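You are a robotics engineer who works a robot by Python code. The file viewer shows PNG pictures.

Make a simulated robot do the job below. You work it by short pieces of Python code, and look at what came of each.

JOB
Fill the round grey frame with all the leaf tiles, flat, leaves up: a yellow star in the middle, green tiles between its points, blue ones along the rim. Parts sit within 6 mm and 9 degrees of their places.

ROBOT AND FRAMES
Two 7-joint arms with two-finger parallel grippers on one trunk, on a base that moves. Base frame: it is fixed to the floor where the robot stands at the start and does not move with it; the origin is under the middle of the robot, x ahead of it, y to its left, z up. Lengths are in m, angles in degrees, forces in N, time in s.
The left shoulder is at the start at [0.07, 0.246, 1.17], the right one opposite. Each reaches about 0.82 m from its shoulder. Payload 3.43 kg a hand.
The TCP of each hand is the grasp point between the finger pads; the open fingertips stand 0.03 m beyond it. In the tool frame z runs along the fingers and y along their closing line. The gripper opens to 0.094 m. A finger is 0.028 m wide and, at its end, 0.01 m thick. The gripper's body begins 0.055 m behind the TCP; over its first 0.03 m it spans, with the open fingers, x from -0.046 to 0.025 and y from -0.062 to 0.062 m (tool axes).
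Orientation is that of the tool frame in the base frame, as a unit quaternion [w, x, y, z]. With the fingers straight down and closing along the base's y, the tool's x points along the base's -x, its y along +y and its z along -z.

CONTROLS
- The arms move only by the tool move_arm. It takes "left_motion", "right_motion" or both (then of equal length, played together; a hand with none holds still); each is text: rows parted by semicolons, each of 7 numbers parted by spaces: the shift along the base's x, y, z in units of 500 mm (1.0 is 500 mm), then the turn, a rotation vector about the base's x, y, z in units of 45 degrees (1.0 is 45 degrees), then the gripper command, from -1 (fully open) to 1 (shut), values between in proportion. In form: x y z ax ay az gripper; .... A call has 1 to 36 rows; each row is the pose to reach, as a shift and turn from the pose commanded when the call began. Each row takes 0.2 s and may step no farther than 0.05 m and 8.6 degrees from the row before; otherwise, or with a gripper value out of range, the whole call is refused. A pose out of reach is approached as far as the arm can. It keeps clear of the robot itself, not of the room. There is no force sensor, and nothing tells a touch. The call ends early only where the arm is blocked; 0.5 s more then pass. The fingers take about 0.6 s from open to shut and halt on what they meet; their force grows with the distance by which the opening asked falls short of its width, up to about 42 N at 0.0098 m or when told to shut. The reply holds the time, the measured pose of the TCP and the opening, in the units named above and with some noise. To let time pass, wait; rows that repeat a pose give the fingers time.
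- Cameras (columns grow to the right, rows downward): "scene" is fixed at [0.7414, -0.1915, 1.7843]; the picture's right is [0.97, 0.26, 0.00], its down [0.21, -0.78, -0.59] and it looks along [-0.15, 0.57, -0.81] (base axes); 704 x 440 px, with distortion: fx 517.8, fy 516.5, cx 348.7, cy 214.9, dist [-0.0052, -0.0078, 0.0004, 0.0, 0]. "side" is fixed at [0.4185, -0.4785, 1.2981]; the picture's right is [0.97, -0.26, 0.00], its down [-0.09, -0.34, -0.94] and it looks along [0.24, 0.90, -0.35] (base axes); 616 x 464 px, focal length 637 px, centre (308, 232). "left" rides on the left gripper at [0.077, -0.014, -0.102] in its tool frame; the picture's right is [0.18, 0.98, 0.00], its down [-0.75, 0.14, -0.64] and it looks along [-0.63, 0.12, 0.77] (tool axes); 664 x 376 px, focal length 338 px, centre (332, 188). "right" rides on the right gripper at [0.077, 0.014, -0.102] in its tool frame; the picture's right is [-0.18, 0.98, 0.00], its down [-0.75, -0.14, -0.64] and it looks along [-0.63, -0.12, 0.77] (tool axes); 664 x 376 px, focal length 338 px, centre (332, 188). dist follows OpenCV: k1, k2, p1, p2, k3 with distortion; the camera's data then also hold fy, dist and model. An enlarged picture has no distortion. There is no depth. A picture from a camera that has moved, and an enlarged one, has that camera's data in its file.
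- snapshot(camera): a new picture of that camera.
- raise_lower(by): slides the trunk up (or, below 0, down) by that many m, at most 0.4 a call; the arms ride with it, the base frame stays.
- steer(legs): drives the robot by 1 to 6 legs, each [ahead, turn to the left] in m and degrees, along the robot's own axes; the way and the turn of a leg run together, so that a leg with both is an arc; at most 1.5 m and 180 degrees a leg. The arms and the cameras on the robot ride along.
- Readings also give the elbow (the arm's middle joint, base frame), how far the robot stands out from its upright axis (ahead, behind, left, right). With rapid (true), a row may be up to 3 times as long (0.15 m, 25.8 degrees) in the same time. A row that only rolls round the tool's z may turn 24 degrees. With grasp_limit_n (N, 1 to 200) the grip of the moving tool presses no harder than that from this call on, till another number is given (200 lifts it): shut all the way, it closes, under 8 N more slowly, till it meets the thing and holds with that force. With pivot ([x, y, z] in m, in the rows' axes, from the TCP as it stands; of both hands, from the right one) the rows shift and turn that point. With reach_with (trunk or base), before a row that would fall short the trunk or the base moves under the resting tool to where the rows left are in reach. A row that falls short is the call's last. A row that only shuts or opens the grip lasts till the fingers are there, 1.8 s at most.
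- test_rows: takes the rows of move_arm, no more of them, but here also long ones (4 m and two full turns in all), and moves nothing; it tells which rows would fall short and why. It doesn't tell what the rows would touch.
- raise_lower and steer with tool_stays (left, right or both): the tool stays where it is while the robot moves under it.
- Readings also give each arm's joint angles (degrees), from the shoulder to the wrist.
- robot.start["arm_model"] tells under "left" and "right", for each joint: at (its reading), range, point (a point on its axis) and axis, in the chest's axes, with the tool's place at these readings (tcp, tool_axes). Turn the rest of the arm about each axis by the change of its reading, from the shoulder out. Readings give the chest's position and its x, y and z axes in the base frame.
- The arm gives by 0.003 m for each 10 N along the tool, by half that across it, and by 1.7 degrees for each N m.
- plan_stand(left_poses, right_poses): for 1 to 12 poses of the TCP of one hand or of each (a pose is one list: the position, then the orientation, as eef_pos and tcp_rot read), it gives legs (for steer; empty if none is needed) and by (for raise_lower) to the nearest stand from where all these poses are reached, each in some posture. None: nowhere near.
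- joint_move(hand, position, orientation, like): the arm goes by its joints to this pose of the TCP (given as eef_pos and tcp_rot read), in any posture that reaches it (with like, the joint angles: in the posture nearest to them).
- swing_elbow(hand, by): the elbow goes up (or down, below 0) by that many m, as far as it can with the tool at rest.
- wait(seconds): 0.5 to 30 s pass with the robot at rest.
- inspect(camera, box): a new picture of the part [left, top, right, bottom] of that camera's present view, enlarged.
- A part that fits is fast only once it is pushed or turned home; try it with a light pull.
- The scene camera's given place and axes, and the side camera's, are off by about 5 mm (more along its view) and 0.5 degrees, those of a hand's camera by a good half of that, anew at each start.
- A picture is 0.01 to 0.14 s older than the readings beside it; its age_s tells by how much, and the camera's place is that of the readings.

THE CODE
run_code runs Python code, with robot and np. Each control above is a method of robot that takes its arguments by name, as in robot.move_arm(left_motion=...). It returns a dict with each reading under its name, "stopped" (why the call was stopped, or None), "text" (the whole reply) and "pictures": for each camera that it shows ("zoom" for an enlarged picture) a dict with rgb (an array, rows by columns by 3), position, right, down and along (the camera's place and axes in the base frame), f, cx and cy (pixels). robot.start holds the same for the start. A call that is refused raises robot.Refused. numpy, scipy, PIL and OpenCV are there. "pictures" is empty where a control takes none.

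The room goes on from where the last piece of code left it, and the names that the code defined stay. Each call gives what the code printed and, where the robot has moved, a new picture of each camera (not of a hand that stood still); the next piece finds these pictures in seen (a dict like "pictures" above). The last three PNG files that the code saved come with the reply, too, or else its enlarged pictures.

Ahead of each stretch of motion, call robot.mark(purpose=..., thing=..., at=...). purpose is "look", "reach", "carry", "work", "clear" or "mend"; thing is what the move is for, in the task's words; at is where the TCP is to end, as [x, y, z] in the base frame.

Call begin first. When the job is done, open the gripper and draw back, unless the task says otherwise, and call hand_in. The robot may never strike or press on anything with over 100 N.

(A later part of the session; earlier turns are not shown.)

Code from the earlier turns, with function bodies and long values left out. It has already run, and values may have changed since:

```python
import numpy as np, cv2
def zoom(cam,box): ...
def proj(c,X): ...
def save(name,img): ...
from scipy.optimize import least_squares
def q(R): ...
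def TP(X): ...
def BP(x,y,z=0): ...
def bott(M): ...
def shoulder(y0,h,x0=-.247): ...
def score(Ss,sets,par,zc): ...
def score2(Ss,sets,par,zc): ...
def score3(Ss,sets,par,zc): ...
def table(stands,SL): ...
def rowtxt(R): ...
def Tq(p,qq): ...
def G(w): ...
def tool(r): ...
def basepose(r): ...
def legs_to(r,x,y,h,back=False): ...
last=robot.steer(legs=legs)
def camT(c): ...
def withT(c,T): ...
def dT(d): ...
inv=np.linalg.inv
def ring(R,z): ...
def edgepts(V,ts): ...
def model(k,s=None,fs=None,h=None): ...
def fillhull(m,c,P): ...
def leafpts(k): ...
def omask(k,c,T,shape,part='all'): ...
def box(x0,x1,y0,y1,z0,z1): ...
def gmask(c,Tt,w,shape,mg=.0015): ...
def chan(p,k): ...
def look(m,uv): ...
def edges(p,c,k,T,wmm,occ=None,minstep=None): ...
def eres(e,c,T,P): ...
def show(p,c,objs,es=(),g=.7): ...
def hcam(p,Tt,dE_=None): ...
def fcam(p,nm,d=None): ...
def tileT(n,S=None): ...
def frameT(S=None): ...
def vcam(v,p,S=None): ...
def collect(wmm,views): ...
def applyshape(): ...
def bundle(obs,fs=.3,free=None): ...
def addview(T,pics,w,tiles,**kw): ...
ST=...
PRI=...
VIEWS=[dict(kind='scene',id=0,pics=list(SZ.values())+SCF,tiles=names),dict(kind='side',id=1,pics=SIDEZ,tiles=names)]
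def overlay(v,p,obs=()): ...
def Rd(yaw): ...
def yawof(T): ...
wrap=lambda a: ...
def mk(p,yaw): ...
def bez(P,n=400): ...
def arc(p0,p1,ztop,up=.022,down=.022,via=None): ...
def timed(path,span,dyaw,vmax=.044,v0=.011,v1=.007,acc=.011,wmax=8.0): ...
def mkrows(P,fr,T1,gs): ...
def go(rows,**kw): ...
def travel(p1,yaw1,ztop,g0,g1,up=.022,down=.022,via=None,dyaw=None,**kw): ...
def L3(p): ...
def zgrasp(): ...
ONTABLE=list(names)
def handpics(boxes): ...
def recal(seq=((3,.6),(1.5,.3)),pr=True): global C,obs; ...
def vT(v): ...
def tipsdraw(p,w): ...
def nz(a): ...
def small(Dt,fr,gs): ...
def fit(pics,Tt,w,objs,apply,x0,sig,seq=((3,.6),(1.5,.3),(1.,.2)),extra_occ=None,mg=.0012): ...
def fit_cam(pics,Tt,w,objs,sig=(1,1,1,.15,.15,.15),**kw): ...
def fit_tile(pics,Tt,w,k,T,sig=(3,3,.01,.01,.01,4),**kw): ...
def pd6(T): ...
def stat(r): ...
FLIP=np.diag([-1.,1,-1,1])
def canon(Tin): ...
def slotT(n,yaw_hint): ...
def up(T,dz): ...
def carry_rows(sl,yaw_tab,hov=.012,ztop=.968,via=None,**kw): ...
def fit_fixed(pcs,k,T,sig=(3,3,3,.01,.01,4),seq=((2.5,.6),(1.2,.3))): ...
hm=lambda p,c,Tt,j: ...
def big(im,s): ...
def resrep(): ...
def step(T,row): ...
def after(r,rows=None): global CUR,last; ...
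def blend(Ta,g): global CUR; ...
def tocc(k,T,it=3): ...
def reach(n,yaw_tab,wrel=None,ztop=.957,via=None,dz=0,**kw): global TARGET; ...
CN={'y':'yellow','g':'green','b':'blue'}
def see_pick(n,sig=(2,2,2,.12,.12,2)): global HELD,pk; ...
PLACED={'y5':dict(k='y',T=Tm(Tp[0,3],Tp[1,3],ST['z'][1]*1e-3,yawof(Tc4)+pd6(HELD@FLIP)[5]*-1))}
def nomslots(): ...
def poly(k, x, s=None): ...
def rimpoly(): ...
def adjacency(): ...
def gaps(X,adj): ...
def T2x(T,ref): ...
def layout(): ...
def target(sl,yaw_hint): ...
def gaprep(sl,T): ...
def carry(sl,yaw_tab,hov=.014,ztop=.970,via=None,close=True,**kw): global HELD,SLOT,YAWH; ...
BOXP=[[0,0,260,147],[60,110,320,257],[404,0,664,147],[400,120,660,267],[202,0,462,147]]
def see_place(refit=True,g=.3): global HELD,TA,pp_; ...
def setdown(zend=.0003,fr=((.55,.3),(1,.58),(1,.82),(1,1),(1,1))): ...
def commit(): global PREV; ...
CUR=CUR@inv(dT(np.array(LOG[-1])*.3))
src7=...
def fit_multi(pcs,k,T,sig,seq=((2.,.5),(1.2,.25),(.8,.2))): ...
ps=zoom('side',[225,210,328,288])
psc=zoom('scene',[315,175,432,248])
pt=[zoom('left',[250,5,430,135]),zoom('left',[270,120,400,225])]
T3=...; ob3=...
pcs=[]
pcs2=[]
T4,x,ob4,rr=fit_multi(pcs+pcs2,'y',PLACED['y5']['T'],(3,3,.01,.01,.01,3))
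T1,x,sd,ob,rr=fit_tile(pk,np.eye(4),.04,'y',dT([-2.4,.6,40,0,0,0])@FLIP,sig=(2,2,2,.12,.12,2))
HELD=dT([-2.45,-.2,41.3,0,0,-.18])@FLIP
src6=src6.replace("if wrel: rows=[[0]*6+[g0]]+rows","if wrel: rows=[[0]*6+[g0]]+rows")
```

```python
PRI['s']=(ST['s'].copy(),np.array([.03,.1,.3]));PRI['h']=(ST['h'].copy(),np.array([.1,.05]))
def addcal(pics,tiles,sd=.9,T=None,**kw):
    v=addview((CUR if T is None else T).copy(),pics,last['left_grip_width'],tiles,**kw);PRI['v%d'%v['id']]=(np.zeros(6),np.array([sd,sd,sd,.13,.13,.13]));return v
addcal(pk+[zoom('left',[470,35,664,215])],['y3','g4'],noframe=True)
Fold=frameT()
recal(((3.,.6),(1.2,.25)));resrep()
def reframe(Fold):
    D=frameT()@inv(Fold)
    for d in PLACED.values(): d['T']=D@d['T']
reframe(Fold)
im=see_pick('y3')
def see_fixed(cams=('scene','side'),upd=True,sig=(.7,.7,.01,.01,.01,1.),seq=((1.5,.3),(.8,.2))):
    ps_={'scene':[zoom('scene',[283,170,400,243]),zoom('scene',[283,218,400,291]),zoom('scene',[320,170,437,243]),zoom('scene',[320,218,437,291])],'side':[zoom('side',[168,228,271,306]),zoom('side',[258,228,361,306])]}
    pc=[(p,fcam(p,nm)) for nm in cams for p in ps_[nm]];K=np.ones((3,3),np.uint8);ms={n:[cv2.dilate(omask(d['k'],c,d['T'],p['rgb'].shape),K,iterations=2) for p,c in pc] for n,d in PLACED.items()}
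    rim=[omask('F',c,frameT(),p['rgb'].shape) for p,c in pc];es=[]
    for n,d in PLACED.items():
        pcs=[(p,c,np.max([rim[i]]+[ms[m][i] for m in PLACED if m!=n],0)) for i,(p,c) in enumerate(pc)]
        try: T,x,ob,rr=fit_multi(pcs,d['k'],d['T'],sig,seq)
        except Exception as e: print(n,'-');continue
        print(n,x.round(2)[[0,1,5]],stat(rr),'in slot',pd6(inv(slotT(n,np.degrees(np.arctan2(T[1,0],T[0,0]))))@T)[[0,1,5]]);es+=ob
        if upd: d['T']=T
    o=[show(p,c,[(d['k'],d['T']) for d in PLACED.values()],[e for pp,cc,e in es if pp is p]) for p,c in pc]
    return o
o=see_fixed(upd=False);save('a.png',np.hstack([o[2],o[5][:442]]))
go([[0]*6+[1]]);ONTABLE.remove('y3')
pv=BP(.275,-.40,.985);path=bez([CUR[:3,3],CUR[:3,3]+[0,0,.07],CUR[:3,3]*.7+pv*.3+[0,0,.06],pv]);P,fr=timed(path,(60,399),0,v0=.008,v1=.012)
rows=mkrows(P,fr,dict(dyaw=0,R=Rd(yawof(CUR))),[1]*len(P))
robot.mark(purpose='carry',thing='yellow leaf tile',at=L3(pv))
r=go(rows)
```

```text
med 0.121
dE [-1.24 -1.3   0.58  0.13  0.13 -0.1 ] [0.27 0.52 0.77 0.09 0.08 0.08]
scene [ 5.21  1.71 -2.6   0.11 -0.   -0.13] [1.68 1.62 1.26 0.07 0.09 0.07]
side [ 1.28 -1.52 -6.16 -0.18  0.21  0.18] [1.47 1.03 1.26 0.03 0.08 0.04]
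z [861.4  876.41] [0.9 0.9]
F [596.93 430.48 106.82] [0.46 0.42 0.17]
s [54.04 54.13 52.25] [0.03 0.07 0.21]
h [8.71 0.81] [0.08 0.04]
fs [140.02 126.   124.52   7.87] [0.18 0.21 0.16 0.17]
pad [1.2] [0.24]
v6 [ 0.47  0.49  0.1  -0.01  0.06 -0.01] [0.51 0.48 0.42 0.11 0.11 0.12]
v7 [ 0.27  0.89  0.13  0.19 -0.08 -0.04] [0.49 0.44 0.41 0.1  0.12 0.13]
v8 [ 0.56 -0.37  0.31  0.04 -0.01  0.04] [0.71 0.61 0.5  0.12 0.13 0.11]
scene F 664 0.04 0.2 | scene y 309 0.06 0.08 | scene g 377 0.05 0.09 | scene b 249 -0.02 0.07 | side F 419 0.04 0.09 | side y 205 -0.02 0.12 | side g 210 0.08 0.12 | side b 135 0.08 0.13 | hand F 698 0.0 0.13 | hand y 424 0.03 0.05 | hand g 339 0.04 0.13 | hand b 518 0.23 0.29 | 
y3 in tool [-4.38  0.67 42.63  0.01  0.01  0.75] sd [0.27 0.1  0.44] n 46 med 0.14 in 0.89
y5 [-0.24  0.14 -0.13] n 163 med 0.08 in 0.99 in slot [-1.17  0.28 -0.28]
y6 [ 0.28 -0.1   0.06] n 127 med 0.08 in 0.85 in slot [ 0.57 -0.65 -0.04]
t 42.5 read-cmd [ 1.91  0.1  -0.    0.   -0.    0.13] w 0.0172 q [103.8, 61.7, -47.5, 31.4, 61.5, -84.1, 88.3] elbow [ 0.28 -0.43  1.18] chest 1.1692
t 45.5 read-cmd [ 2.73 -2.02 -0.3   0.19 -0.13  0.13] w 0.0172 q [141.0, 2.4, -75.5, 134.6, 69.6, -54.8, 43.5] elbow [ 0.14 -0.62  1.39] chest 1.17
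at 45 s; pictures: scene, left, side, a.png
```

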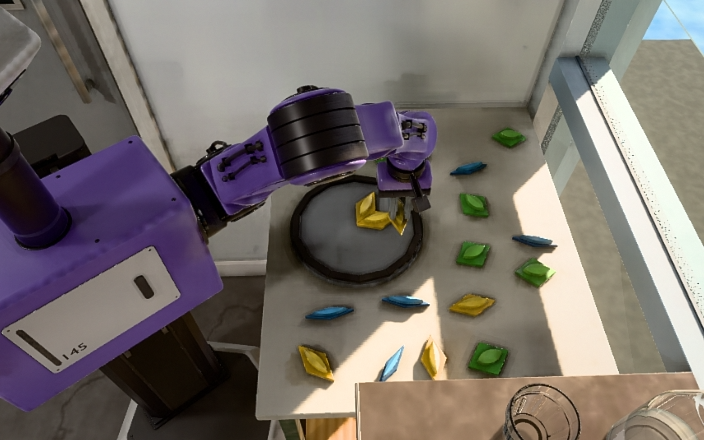

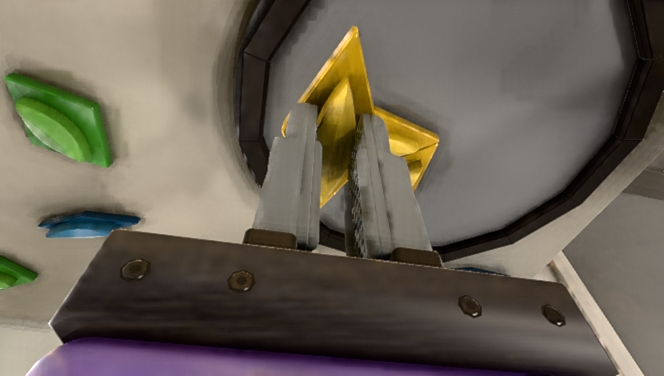

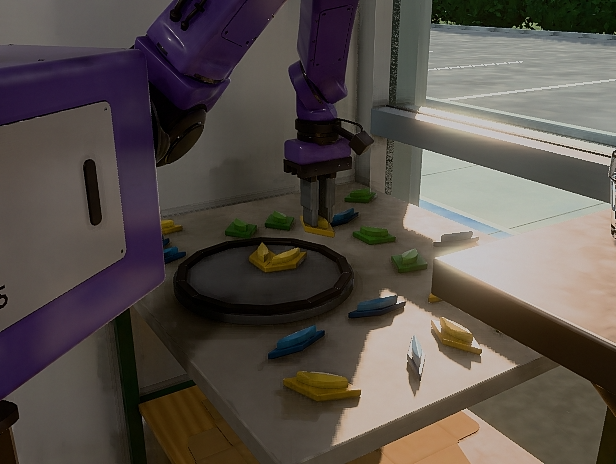

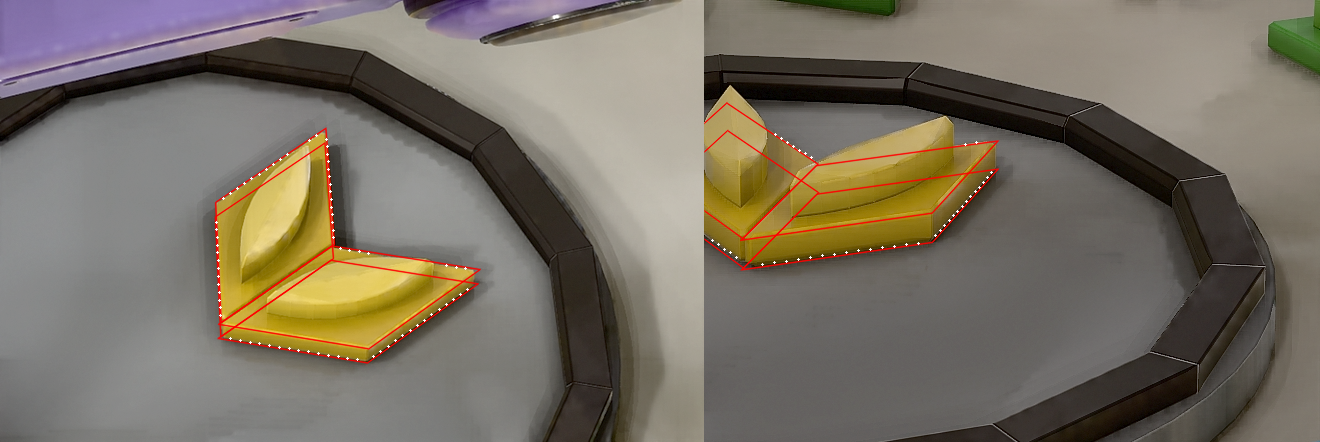

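```python
VIEWS[8]['tiles']=['g4']
HELD=dT([-2.5,0,40.6,0,0,0])@FLIP
def see_held(cams=('scene','side'),sig=(3,1,2,.01,.01,3),w=None):
    global HELD
    k=TARGET[0];w=last['left_grip_width'];T=TA@HELD;pcs=[];K=np.ones((5,5),np.uint8)
    for nm in cams:
        p0=robot.start['pictures'][nm];u,v=proj(fcam(p0,nm),T[:3,3])[0].astype(int);hw,hh=(58,36) if nm=='scene' else (51,39)
        p=zoom(nm,[int(u-hw),int(v-hh),int(u+hw+1),int(v+hh+1)]);c=fcam(p,nm);pcs.append((p,c,gmask(c,TA,w,p['rgb'].shape,.0008)))
    for p in [zoom('left',[250,5,430,135]),zoom('left',[270,120,400,225])]:
        c=hcam(p,TA);pcs.append((p,c,gmask(c,TA,w,p['rgb'].shape,.0008)))
    T3,x,ob3,rr=fit_multi(pcs,k,T,sig);HELD=inv(TA)@T3;print('held',pd6(HELD@FLIP),stat(rr),[round(float(np.median(np.abs(eres(e,c,T3,model(k)[0])))),2) for p,c,e in ob3])
    o=[show(p,c,[(k,T3)],[e])[:376,:616] for p,c,e in ob3];o+=[o[0]*0]*(4-len(o));return np.vstack([np.hstack(o[:2]),np.hstack(o[2:4])])
pics=handpics([[200,0,330,200],[440,150,664,277],[480,0,664,160],[330,190,560,280]])
TA,x,sd,ob,rr=fit_cam(pics,CUR,.0172,[('F',frameT())],sig=(2.5,2.5,2.5,.2,.2,.2),extra_occ=tocc('y',HELD,5));print(x.round(2),sd.round(2),stat(rr))
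save('a.png',see_held())
```

```text
[ 2.94 -1.19  0.81 -0.03 -0.2   0.07] [0.42 0.27 0.32 0.1  0.1  0.14] n 117 med 0.07 in 0.88
held [-2.71 -0.51 39.57  0.    0.    0.27] n 90 med 0.09 in 0.83 [0.13, 0.15, 0.06, 0.08]
at 45 s; pictures: a.png
```

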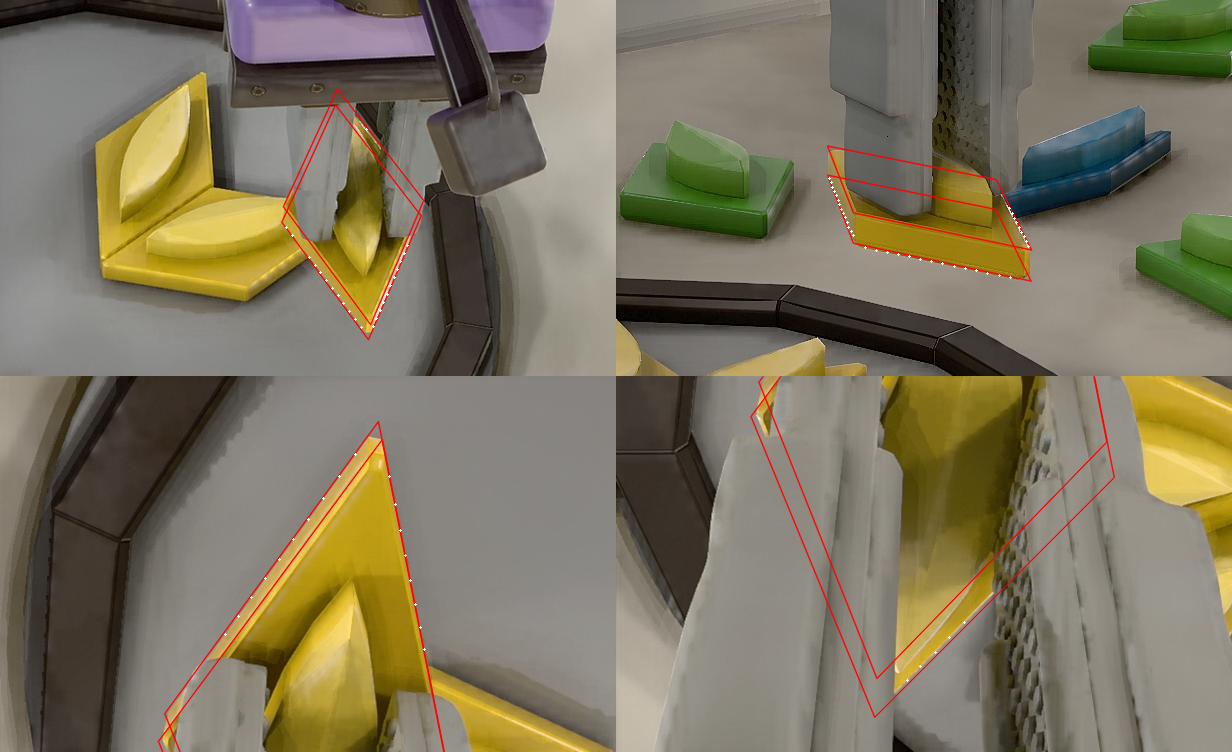

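```python
pt=[zoom('left',[250,5,430,135]),zoom('left',[270,120,400,225])]
T1,x,sd,ob,rr=fit_tile(pt,np.eye(4),.0172,'y',HELD,sig=(3,1,2,.01,.01,3),mg=.0008);print('hand only',pd6(T1@FLIP),sd.round(2),stat(rr))
HELD=T1
b=basepose(last);turn=-6-(b[2]-16.6);print(turn)
robot.mark(purpose='carry',thing='yellow leaf tile',at=L3(CUR[:3,3]))
r=robot.steer(legs=[[0,float(turn)]],tool_stays='left');print(r['text']);print(pd6(inv(CUR)@tool(r)));last=r
b=basepose(last);print(TP([*b[:2],0]),b[2]-16.6,TP(r['left_elbow']))
```

```text
hand only [-2.85 -0.31 40.29  0.    0.    0.12] [0.32 0.31 1.13 0.01 0.01 0.38] n 25 med 0.02 in 0.96
46.96226016970913
time_s: 48.8
left_eef_pos: [0.6856, 0.4259, 0.9843]
left_tcp_rot: [0.0, 0.813, -0.582, -0.003]
left_grip_width: 0.0172
left_joint angles: [139.6, -15.0, -53.6, 129.4, 71.7, -58.6, 58.5]
left_elbow: [0.5569, 0.1928, 1.3757]
right_eef_pos: [0.277, -0.2486, 0.6053]
right_tcp_rot: [-0.001, 0.172, 0.985, 0.0]
right_grip_width: 0.0938
right_joint angles: [60.1, 62.6, 35.4, 114.1, 1.8, 44.4, -90.0]
right_elbow: [0.2453, -0.4338, 1.0756]
trunk travel left (down, up): [-0.75, 0.09]
robot x, y, heading: [0.2378, 0.098, -19.8]
stands out: [0.398, 0.272, 0.512, 0.574]
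chest position: [0.2374, 0.0997, 1.1696]
chest axes: [[0.9408, -0.3388, -0.0002], [0.3388, 0.9408, 0.0001], [0.0002, -0.0002, 1.0]]
cut short: leg 1
[ 4.09 -1.98  0.7  -0.2  -0.28 -0.12]
[-0.2456 -0.5886  0.    ] -36.404914480702715 [ 0.0872 -0.5906  1.3757]
at 49 s; pictures: scene, right, side, 302_zoom.png, 303_zoom.png
```

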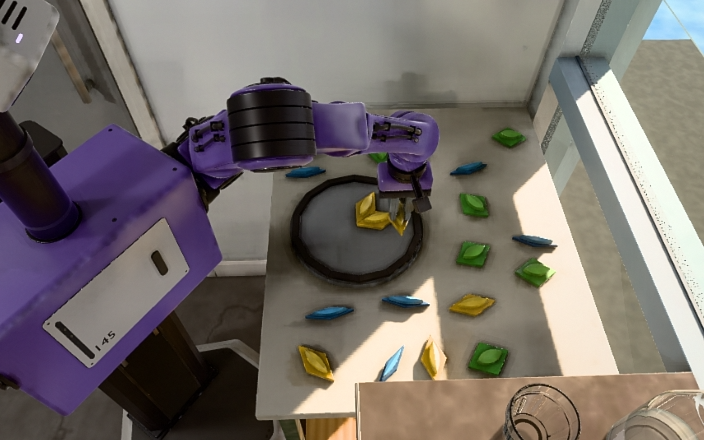

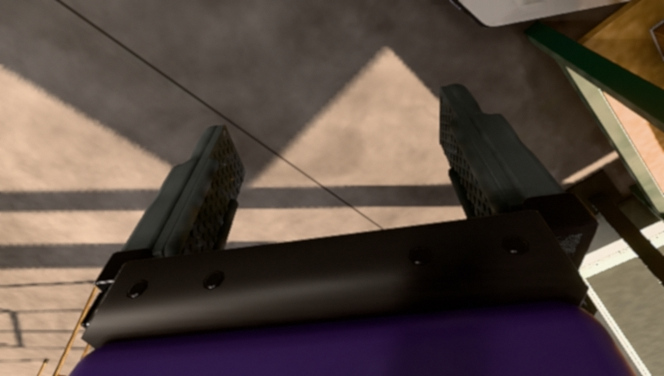

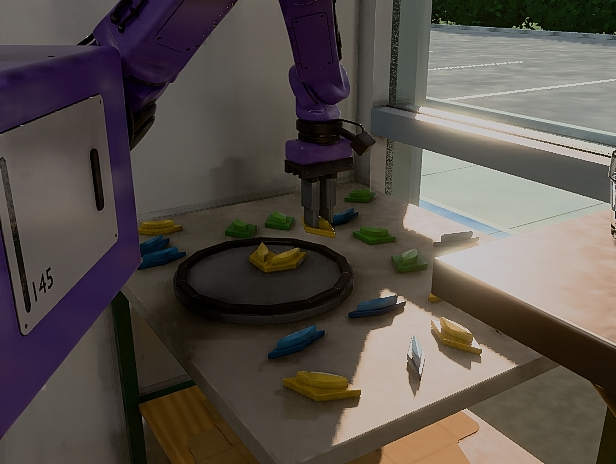

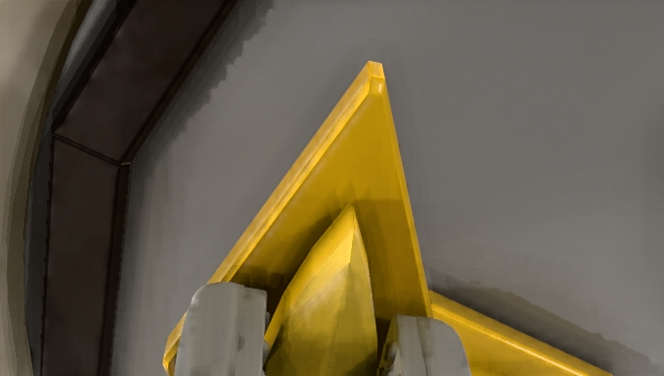

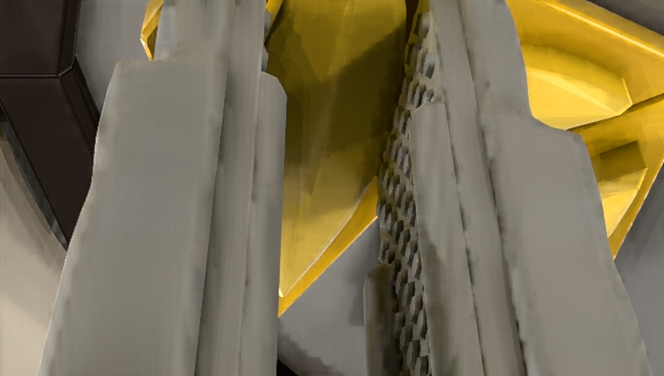

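```python
robot.mark(purpose='mend',thing='yellow leaf tile',at=L3(CUR[:3,3]))
r=robot.swing_elbow(hand='left',by=.07);print(r['text'][:330]);last=r
b=basepose(last);turn=-6-(b[2]-16.6);print(turn)
robot.mark(purpose='carry',thing='yellow leaf tile',at=L3(CUR[:3,3]))
r=robot.steer(legs=[[0,float(turn)]],tool_stays='left');print(r['text']);print(pd6(inv(CUR)@tool(r)));last=r
b=basepose(last);print(TP([*b[:2],0]),b[2]-16.6,TP(r['left_elbow']))
```

```text
time_s: 50.3
left_eef_pos: [0.6856, 0.4256, 0.9844]
left_tcp_rot: [0.001, 0.812, -0.583, -0.002]
left_grip_width: 0.0172
left_joint angles: [158.7, 2.1, -43.0, 129.5, 33.0, -41.3, 79.1]
left_elbow: [0.5158, 0.2915, 1.4322]
right_eef_pos: [0.2768, -0.2486, 0.6053]
right_tcp_rot: [-0.002, 0.172, 0.985, 0.001]
right_grip_width: 0.0
30.423028676087974
time_s: 55.5
left_eef_pos: [0.6838, 0.4294, 0.9841]
left_tcp_rot: [0.002, 0.816, -0.578, -0.003]
left_grip_width: 0.0172
left_joint angles: [146.2, -14.8, -8.7, 103.9, 38.3, -54.0, 96.3]
left_elbow: [0.4532, 0.3222, 1.388]
right_eef_pos: [0.4503, -0.1791, 0.6034]
right_tcp_rot: [-0.002, -0.098, 0.995, 0.0]
right_grip_width: 0.0938
right_joint angles: [60.7, 62.2, 34.7, 114.2, 1.9, 44.3, -89.6]
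right_elbow: [0.5162, -0.3514, 1.078]
trunk travel left (down, up): [-0.75, 0.09]
robot x, y, heading: [0.2382, 0.0991, 11.0]
stands out: [0.557, 0.272, 0.313, 0.574]
chest position: [0.2373, 0.0998, 1.1696]
chest axes: [[0.9815, 0.1916, -0.0001], [-0.1916, 0.9815, 0.0001], [0.0001, -0.0001, 1.0]]
[ 0.19 -1.4   0.9  -0.39 -0.15 -0.7 ]
[-0.2457 -0.5884  0.    ] -5.554122219148278 [ 0.0248 -0.437   1.388 ]
at 56 s; pictures: scene, right, left, side
```

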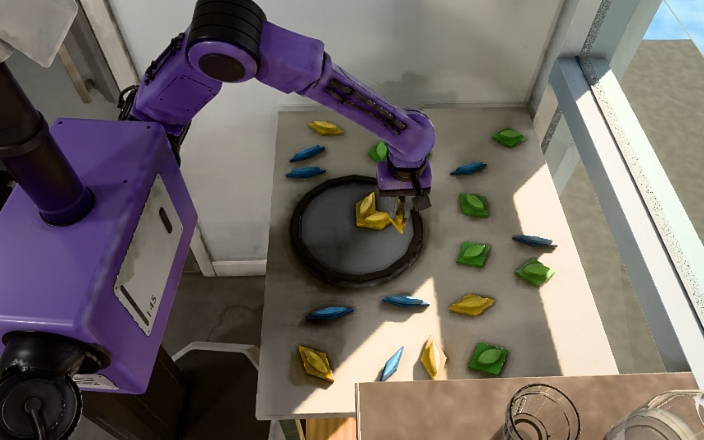

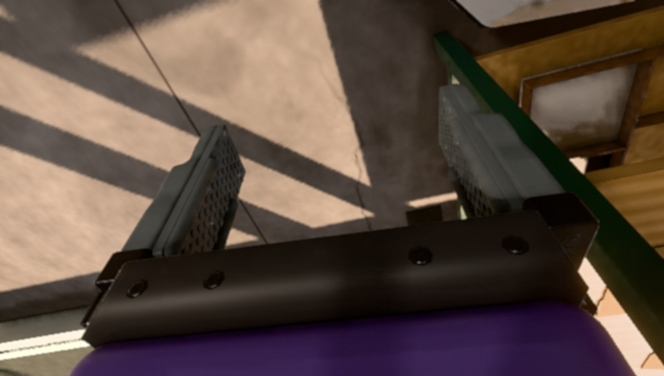

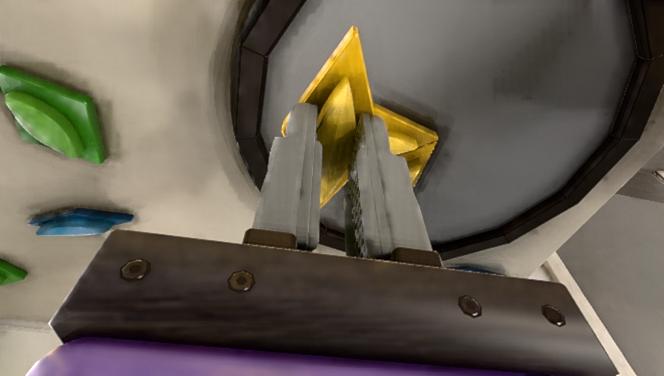

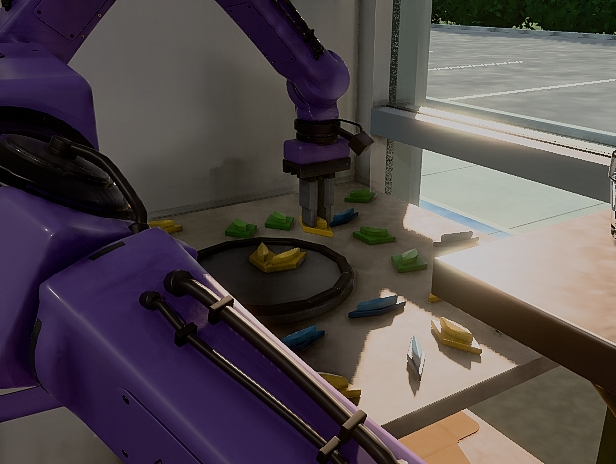

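```python
CUR=tool(last)
pics=handpics([[200,0,330,200],[440,150,664,277],[480,0,664,160],[330,190,560,280]])
TA,x,sd,ob,rr=fit_cam(pics,CUR,.0172,[('F',frameT())],sig=(1,1,1,.15,.15,.15),extra_occ=tocc('y',HELD,5));print(x.round(2),stat(rr));CUR=TA.copy()
SN=.05515
for n,dx in(('y5',[-.24,.14,0,0,0,-.13]),('y6',[.28,-.1,0,0,0,.06])): PLACED[n]['T']=PLACED[n]['T']@dT(dx)
src7=src7.replace("up=.02,down=.018,via=via,v0=.008,v1=.005","up=.02,down=.026,via=via,v0=.008,v1=.005").replace("ztop=.970","ztop=.975")
src7=src7.replace("pt=[zoom('left',[250,5,430,135])]","pt=[zoom('left',[250,5,430,135]),zoom('left',[270,120,400,225])]").replace("CUR@HELD,sig=(3,1,.01,.01,.01,3))","CUR@HELD,sig=(3,1,.6,.01,.01,3),mg=.0008)")
exec(src7)
SLOT='y0';YAWH=116+16.6;Tt=up(target(SLOT,YAWH),.014)@inv(HELD);p1=Tt[:3,3]
path=np.vstack([bez([CUR[:3,3],p1+[0,0,.058],p1+[0,0,.058],p1+[0,0,.026]],250),np.linspace(p1+[0,0,.026],p1,30)]);dy=wrap(yawof(Tt)-yawof(CUR))
P,fr=timed(path,(0,240),dy,v0=.012,v1=.005);rows=mkrows(P,fr,dict(dyaw=dy,R=Rd(yawof(Tt))),[1]*len(P))
robot.mark(purpose='carry',thing='yellow leaf tile',at=L3(p1-[0,0,.014]))
r=go(rows)
save('a.png',see_place())
```

```text
[ 0.2   0.59  0.71 -0.08 -0.06 -0.01] n 121 med 0.06 in 0.89
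t 58.6 read-cmd [-0.71 -1.42 -0.4  -0.01  0.26  0.37] w 0.0172 q [150.5, -7.9, -12.5, 127.9, 38.0, -31.6, 95.1] elbow [ 0.01 -0.4   1.41] chest 1.1698
in hand [-2.62 -0.28 40.25  0.    0.   -0.08] shift [-0.24  0.03  0.04  0.   -0.    0.2 ] n 26 med 0.01 in 1.00
frame n 89 med 0.05 in 1.00 sd [0.43 0.41 0.15 0.14 0.14 0.14]
actual-cmd [-1.02 -0.53 -0.03 -0.08  0.06  0.08]
   y6 [-0.33 -0.03 -0.29] n 64 med 0.06 in 1.00
tile in target [ 0.74 -0.44 14.07  0.08  0.06  0.11] {'y6.0': [1.0, 1.1]}
at 59 s; pictures: scene, left, side, a.png
```

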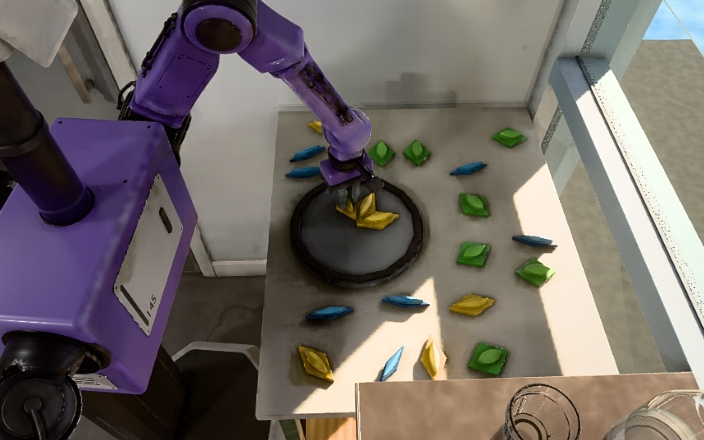

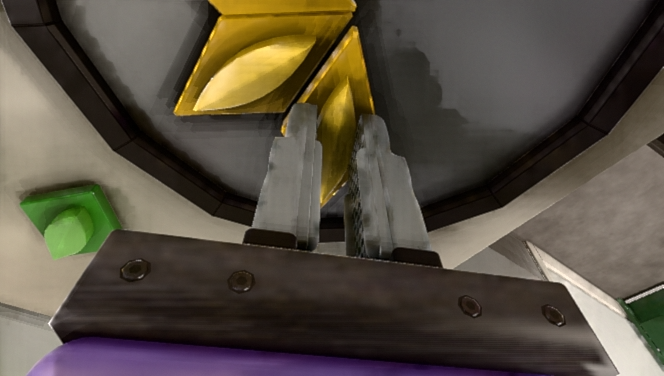

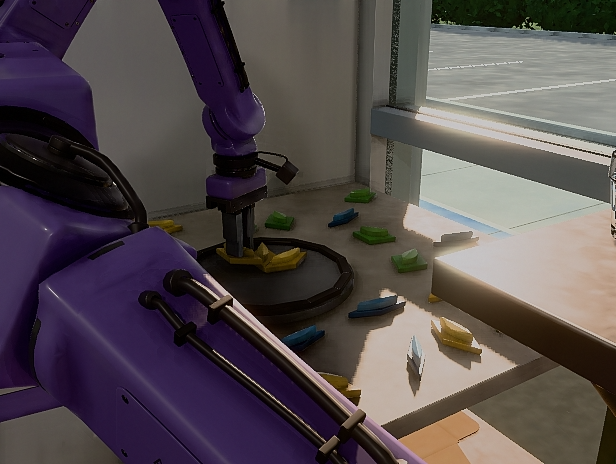

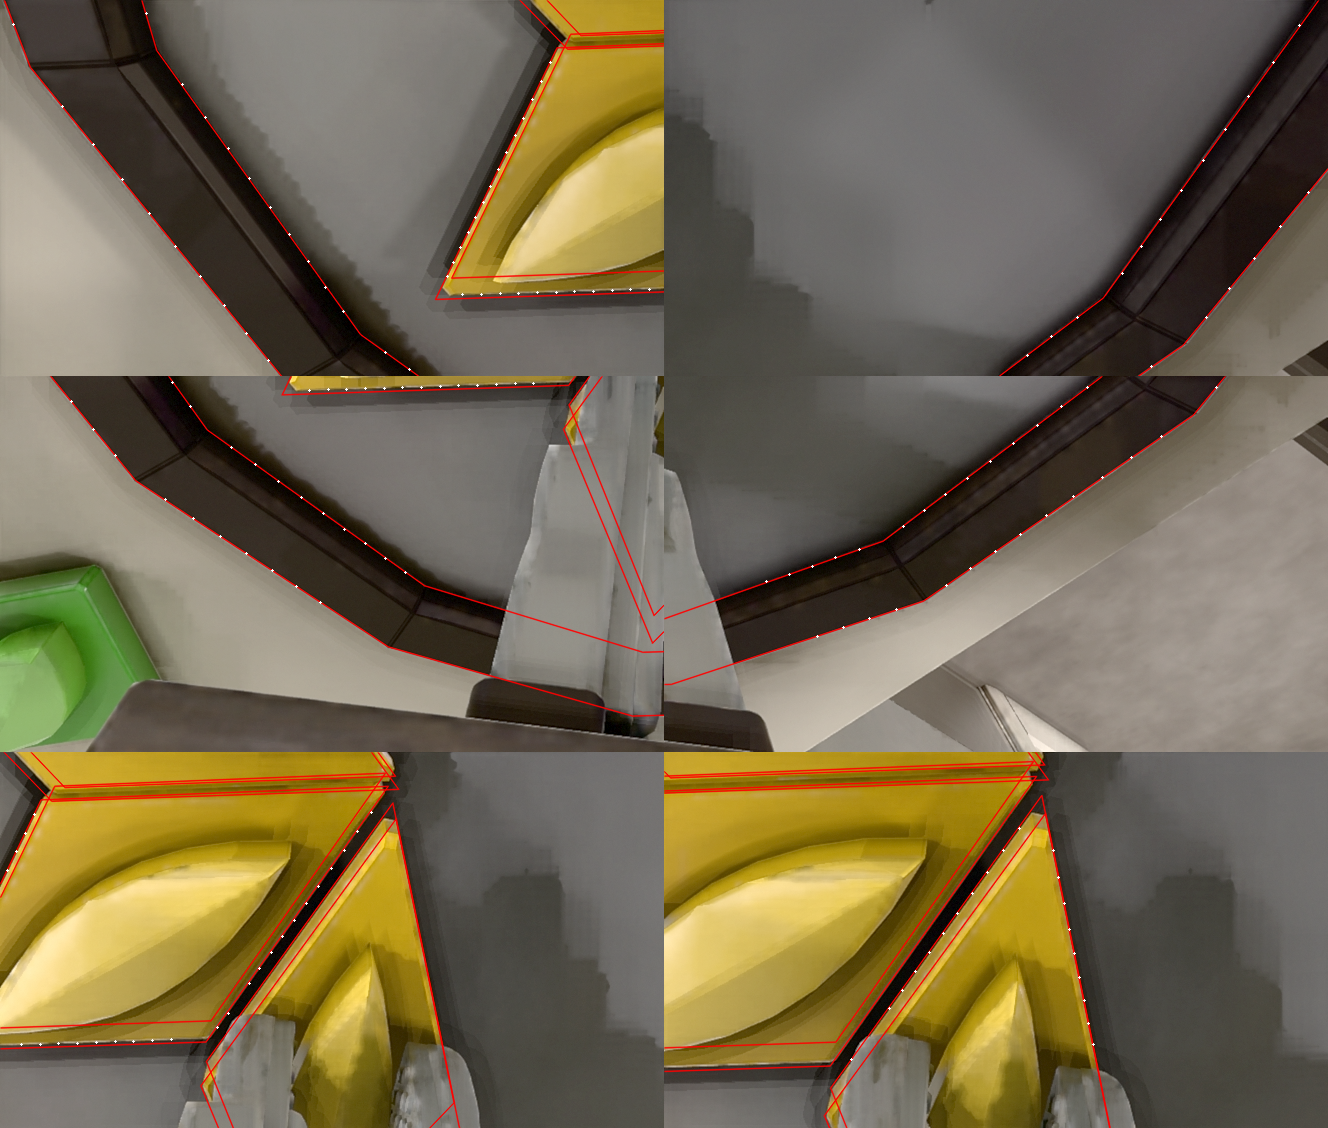

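```python
PLACED['y6']['T']=PLACED['y6']['T']@dT([-.2,0,0,0,0,-.15])
r=setdown(zend=.0012,fr=((.4,.28),(.8,.56),(1,.82),(1,1)))
im=see_place(inhand=False);save('a.png',im[752:])
```

```text
move [ 0.61  0.48 12.87  0.    0.    0.2 ]
t 59.7 read-cmd [-1.79  0.25 -0.97 -0.01  0.26  0.06] w 0.0172 q [148.5, -7.1, -12.0, 127.8, 38.0, -29.1, 93.9] elbow [ 0.02 -0.4   1.4 ] chest 1.1698
in hand [-2.62 -0.28 40.25  0.    0.   -0.08] shift [ 0.03  0.01  0.03  0.    0.   -0.03] n 26 med 0.02 in 1.00
frame n 79 med 0.06 in 1.00 sd [0.45 0.4  0.15 0.14 0.15 0.15]
actual-cmd [-1.14  0.74 -0.74 -0.1   0.07  0.  ]
   y6 [-0.06 -0.24 -0.08] n 50 med 0.04 in 1.00
tile in target [0.12 1.26 1.91 0.1  0.07 0.08] {'y6.0': [2.3, 2.4]}
at 60 s; pictures: scene, left, side, a.png
```

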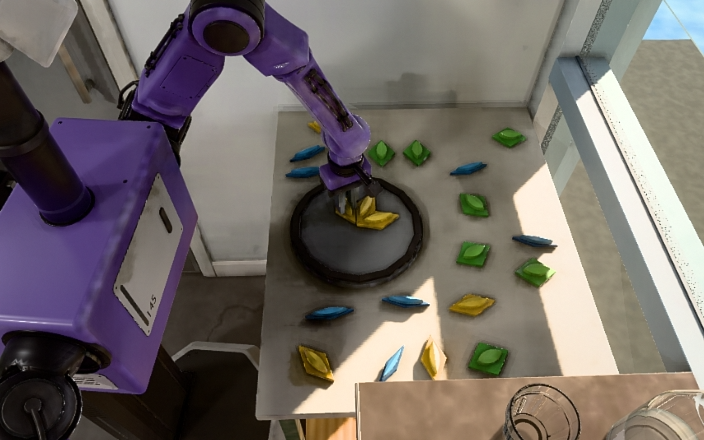

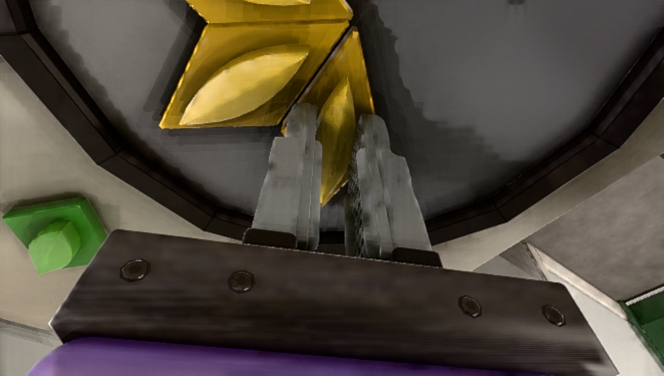

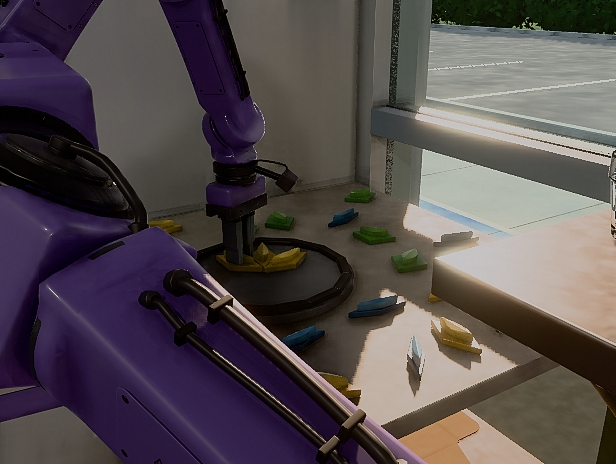

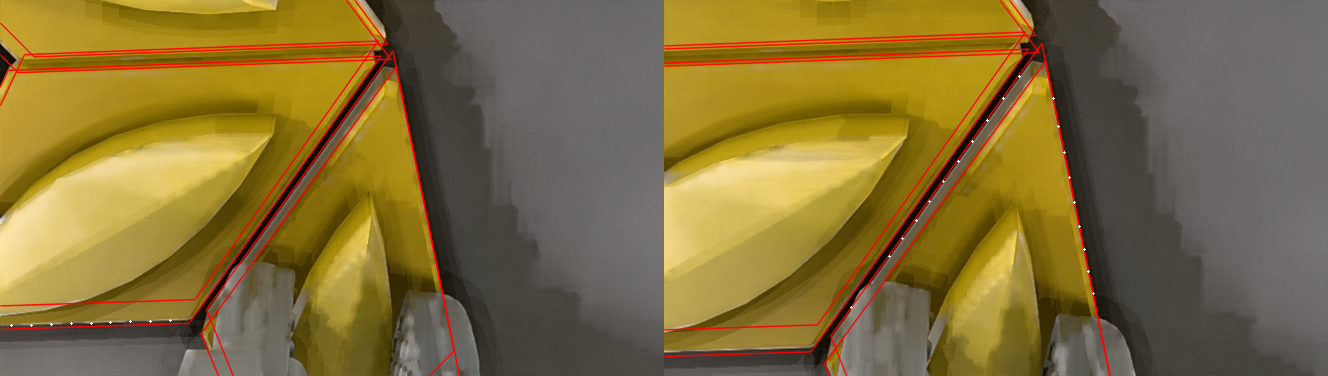

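```python
src7=src7.replace("np.exp(-gaps(Y,adj).ravel()/1.2),.03*x]","np.exp(-(gaps(Y,adj)-g0[:,None]).ravel()/1.2),.03*x]").replace("    if not fr: return X,adj\n","    if not fr: return X,adj\n    g0=np.array([G0.get(''.join(sorted(a[0][0]+a[2][0])),0) for a in adj])\n")
G0={'yy':-1.1,'gy':-.6}
exec(src7)
def layrep():
    X,adj=layout();g=gaps(X,adj).mean(1);ty=[''.join(sorted(a[0][0]+a[2][0])) for a in adj]
    for t in sorted(set(ty)): print(t,np.array([a for a,b in zip(g,ty) if b==t]).round(1))
layrep()
r=setdown(zend=.0005,fr=((1,.5),(1,1)))
im=see_place(inhand=False);save('a.png',im[752:])
```

```text
Rb [1.4 1.4 1.4 1.6 1.4 1.4 1.4 1.4 1.5 1.4 1.2 1.4 1.4 1.4]
bg [1.4 1.4 1.4 1.6 1.4 1.4 1.4 1.4 1.4 1.4 1.5 1.4 1.2 1.4]
gy [1.  0.8 0.8 0.8 0.8 0.8 0.8 0.8 0.8 0.8 0.8 0.8 0.9 0.6]
yy [ 0.3  0.5  0.3  0.3  0.3  0.3 -0.4]
move [ 1.4  -1.38  1.41  0.   -0.   -0.03]
t 60.3 read-cmd [-0.62  0.6  -1.68 -0.01  0.26  0.09] w 0.0172 q [148.1, -7.3, -11.8, 127.4, 38.1, -29.2, 94.2] elbow [ 0.02 -0.4   1.4 ] chest 1.1698
in hand [-2.62 -0.28 40.25  0.    0.   -0.08] shift [ 1.86  0.19 -0.19 -0.    0.   -1.16] n 22 med 0.13 in 0.95
frame n 78 med 0.05 in 1.00 sd [0.45 0.39 0.14 0.14 0.15 0.15]
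actual-cmd [-0.88  1.23 -1.35 -0.11  0.05  0.  ]
   y6 [ 0.   -0.25 -0.04] n 51 med 0.03 in 1.00
tile in target [-0.24  0.5   1.11  0.11  0.05 -0.  ] {'y6.0': [0.7, 0.9]}
at 60 s; pictures: scene, side, a.png
```

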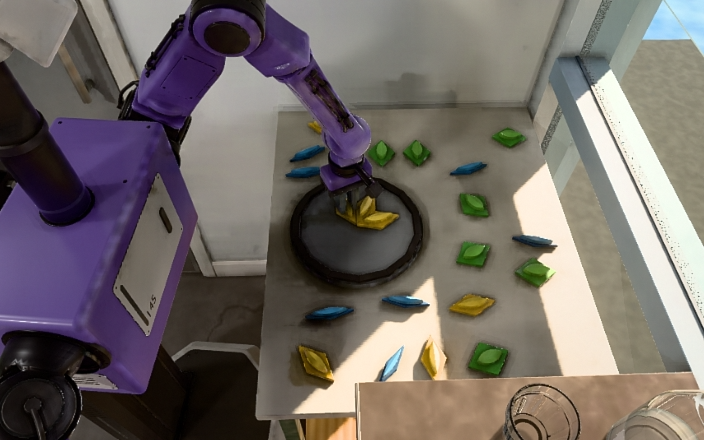

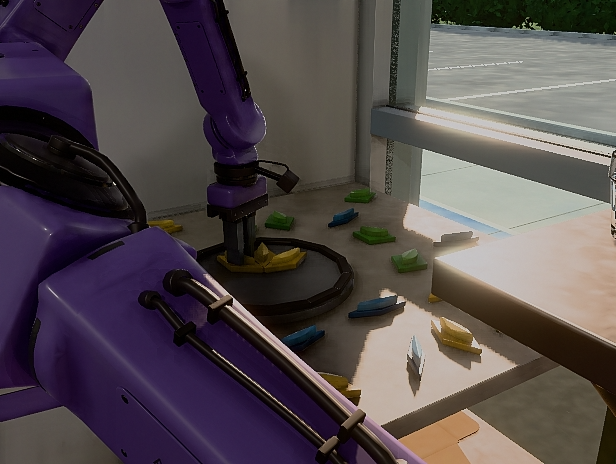

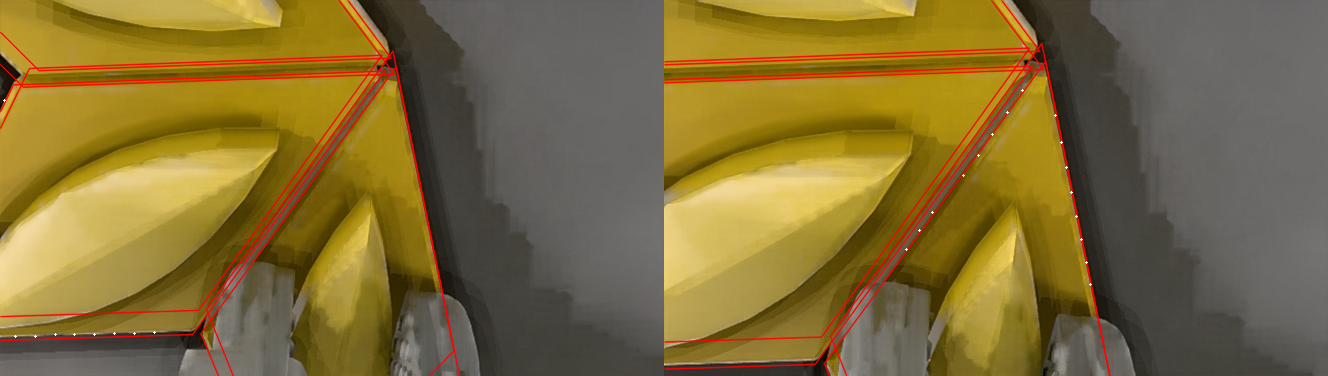

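```python
commit();CUR=CUR@dT([-.6,.3,-.4,0,0,0])
r=reach('y4',9,wrel=.026)
save('a.png',see_pick('y4'))
o=see_fixed(cams=('scene',),upd=False);save('b.png',o[0])
```

```text
t 60.8 read-cmd [ 0.68  0.12 -0.28 -0.01  0.26  0.09] w 0.0261 q [147.9, -7.3, -11.8, 127.3, 38.1, -29.1, 94.2] elbow [ 0.02 -0.4   1.4 ] chest 1.1698
t 64.9 read-cmd [ 0.75 -0.78 -1.69  0.09  0.14 -0.1 ] w 0.0403 q [103.3, -12.8, 8.1, 38.0, 16.2, -77.0, 52.8] elbow [ 0.12 -0.45  1.21] chest 1.1698
y4 in tool [-0.15  0.05 40.86 -0.    0.01  0.4 ] sd [0.21 0.07 0.35] n 47 med 0.02 in 1.00
y5 [-0.09 -0.01  0.11] n 132 med 0.05 in 1.00 in slot [-1.35  0.27 -0.17]
y6 [ 0.19  0.04 -0.  ] n 57 med 0.05 in 1.00 in slot [ 0.48 -0.61 -0.19]
y0 [ 1.27 -0.5   0.27] n 96 med 0.04 in 0.99 in slot [-0.44 -0.46  0.26]
at 65 s; pictures: scene, left, side, a.png, b.png
```

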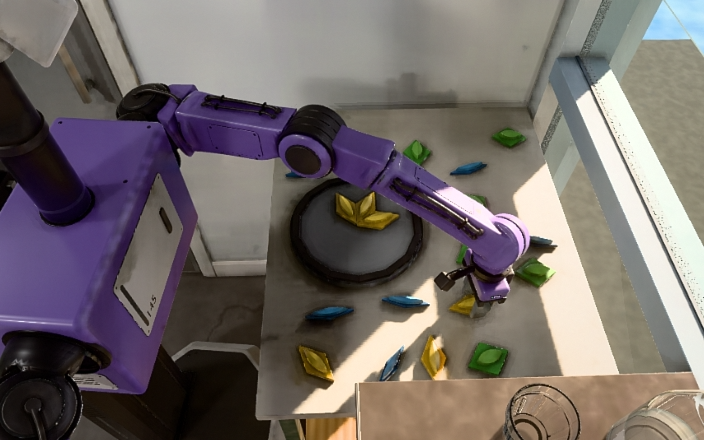

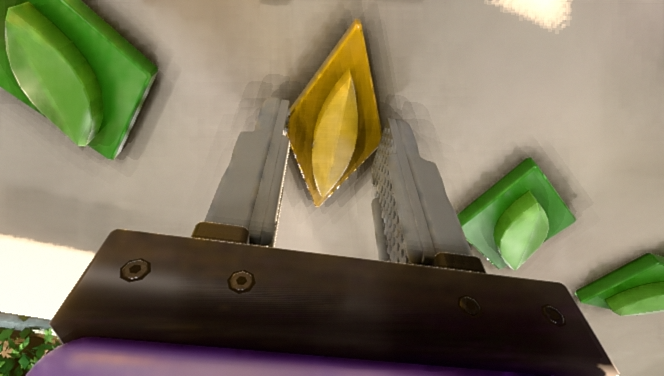

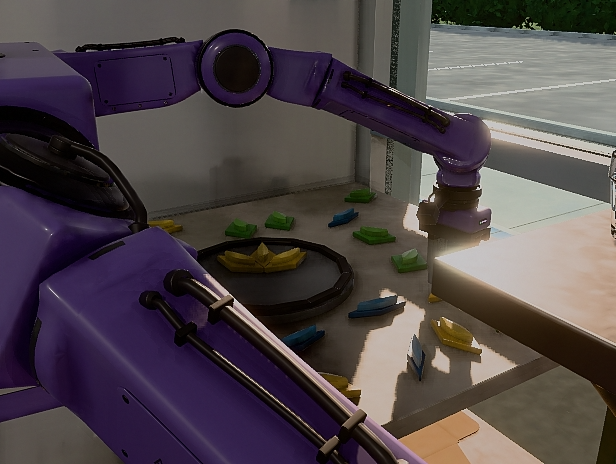

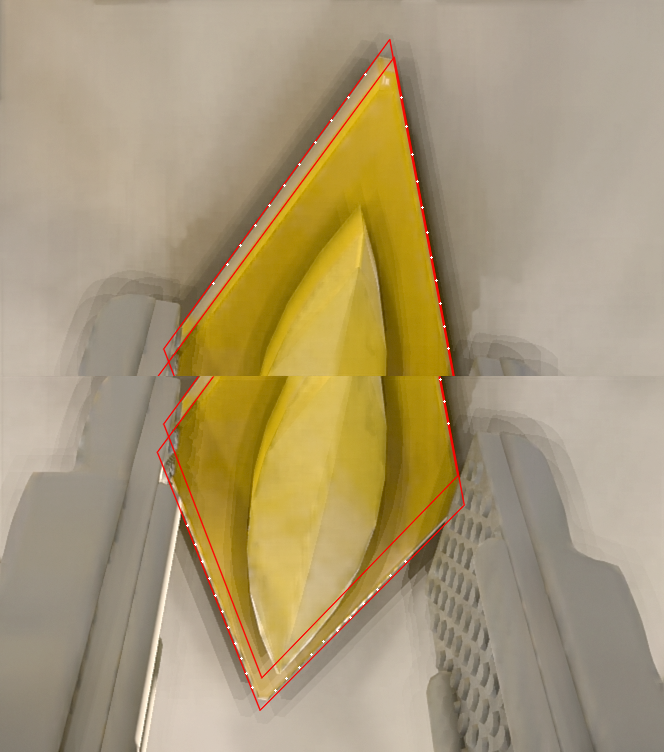

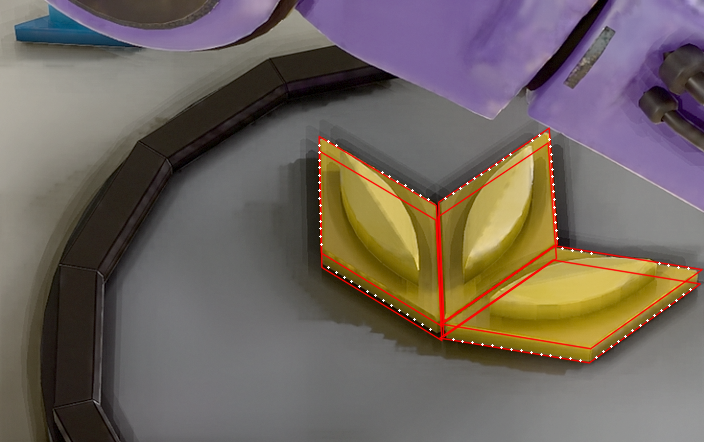

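```python
PLACED['y0']['T']=PLACED['y0']['T']@dT([1.0,-.4,0,0,0,.2])
src8=r'''
def see_released(n=None):
    global TA
    n=n or SLOT;k=n[0];w=last['left_grip_width'];pics=handpics(BOXP[:4]);pt=[zoom('left',[230,0,450,124]),zoom('left',[230,100,450,224])];K=np.ones((3,3),np.uint8)
    def occ(skip):
        def f(p,c,Tt,j):
            sh=p['rgb'].shape;m=np.zeros(sh[:2],np.uint8)
            for a,d in PLACED.items():
                if a!=skip: m|=omask(d['k'],c,d['T'],sh)
            if skip!='F': m|=omask('F',c,frameT(),sh)
            return cv2.dilate(m,K,iterations=2)
        return f
    T0=TA;TA,x,sd,ob,rr=fit_cam(pics,TA,w,[('F',frameT())],sig=(1.5,1.5,1.5,.2,.2,.2),extra_occ=occ('F'));print('hand moved',x.round(2),stat(rr))
    for sg in((2,2,2,.01,.01,2),(1,1,.01,.01,.01,1.)):
        T1,x,sd,ob,rr=fit_tile(pt,TA,w,k,PLACED[n]['T'],sig=sg,extra_occ=occ(n),seq=((2,.4),(1,.2)),mg=.0008);print('released',x.round(2),sd.round(2)[:3],stat(rr))
    return T1,np.vstack([show(p,hcam(p,TA),[(k,T1)],[e for pp,j,e in ob if pp is p]) for p in pt])
def release(w):
    commit();robot.mark(purpose='clear',thing=CN[SLOT[0]]+' leaf tile',at=L3(CUR[:3,3]));return go([[0]*6+[G(w)]])
'''
exec(src8)
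src6=src6.replace("g0=G(wrel) if wrel else G(OPEN[n[0]])","g0=G(wrel) if wrel else G(last['left_grip_width'])");exec(src6)
r=carry('y1',-12)
save('a.png',see_place())
```

```text
t 67.4 read-cmd [ 0.94 -0.69 -1.19 -0.05  0.22 -0.1 ] w 0.0175 q [103.2, -12.8, 8.1, 37.9, 16.1, -76.9, 52.8] elbow [ 0.12 -0.45  1.21] chest 1.1698
t 70.7 read-cmd [ 0.02  0.62 -0.32  0.33  0.24  0.16] w 0.0175 q [155.9, 7.7, -1.4, 133.8, -9.5, -26.4, 10.6] elbow [-0.01 -0.33  1.42] chest 1.1698
in hand [-0.15 -0.1  40.67 -0.    0.01  0.04] shift [ 0.   -0.1   0.19  0.   -0.    0.36] n 27 med 0.03 in 1.00
frame n 93 med 0.05 in 0.89 sd [0.28 0.23 0.14 0.09 0.15 0.12]
actual-cmd [ 1.39  0.37 -0.4   0.14  0.16 -0.03]
   y0 [-0.46 -0.21 -0.12] n 35 med 0.04 in 1.00
tile in target [-1.52  0.15 14.59 -0.14  0.17  0.38] {'y0.0': [0.8, 0.6]}
at 71 s; pictures: scene, left, side, a.png
```

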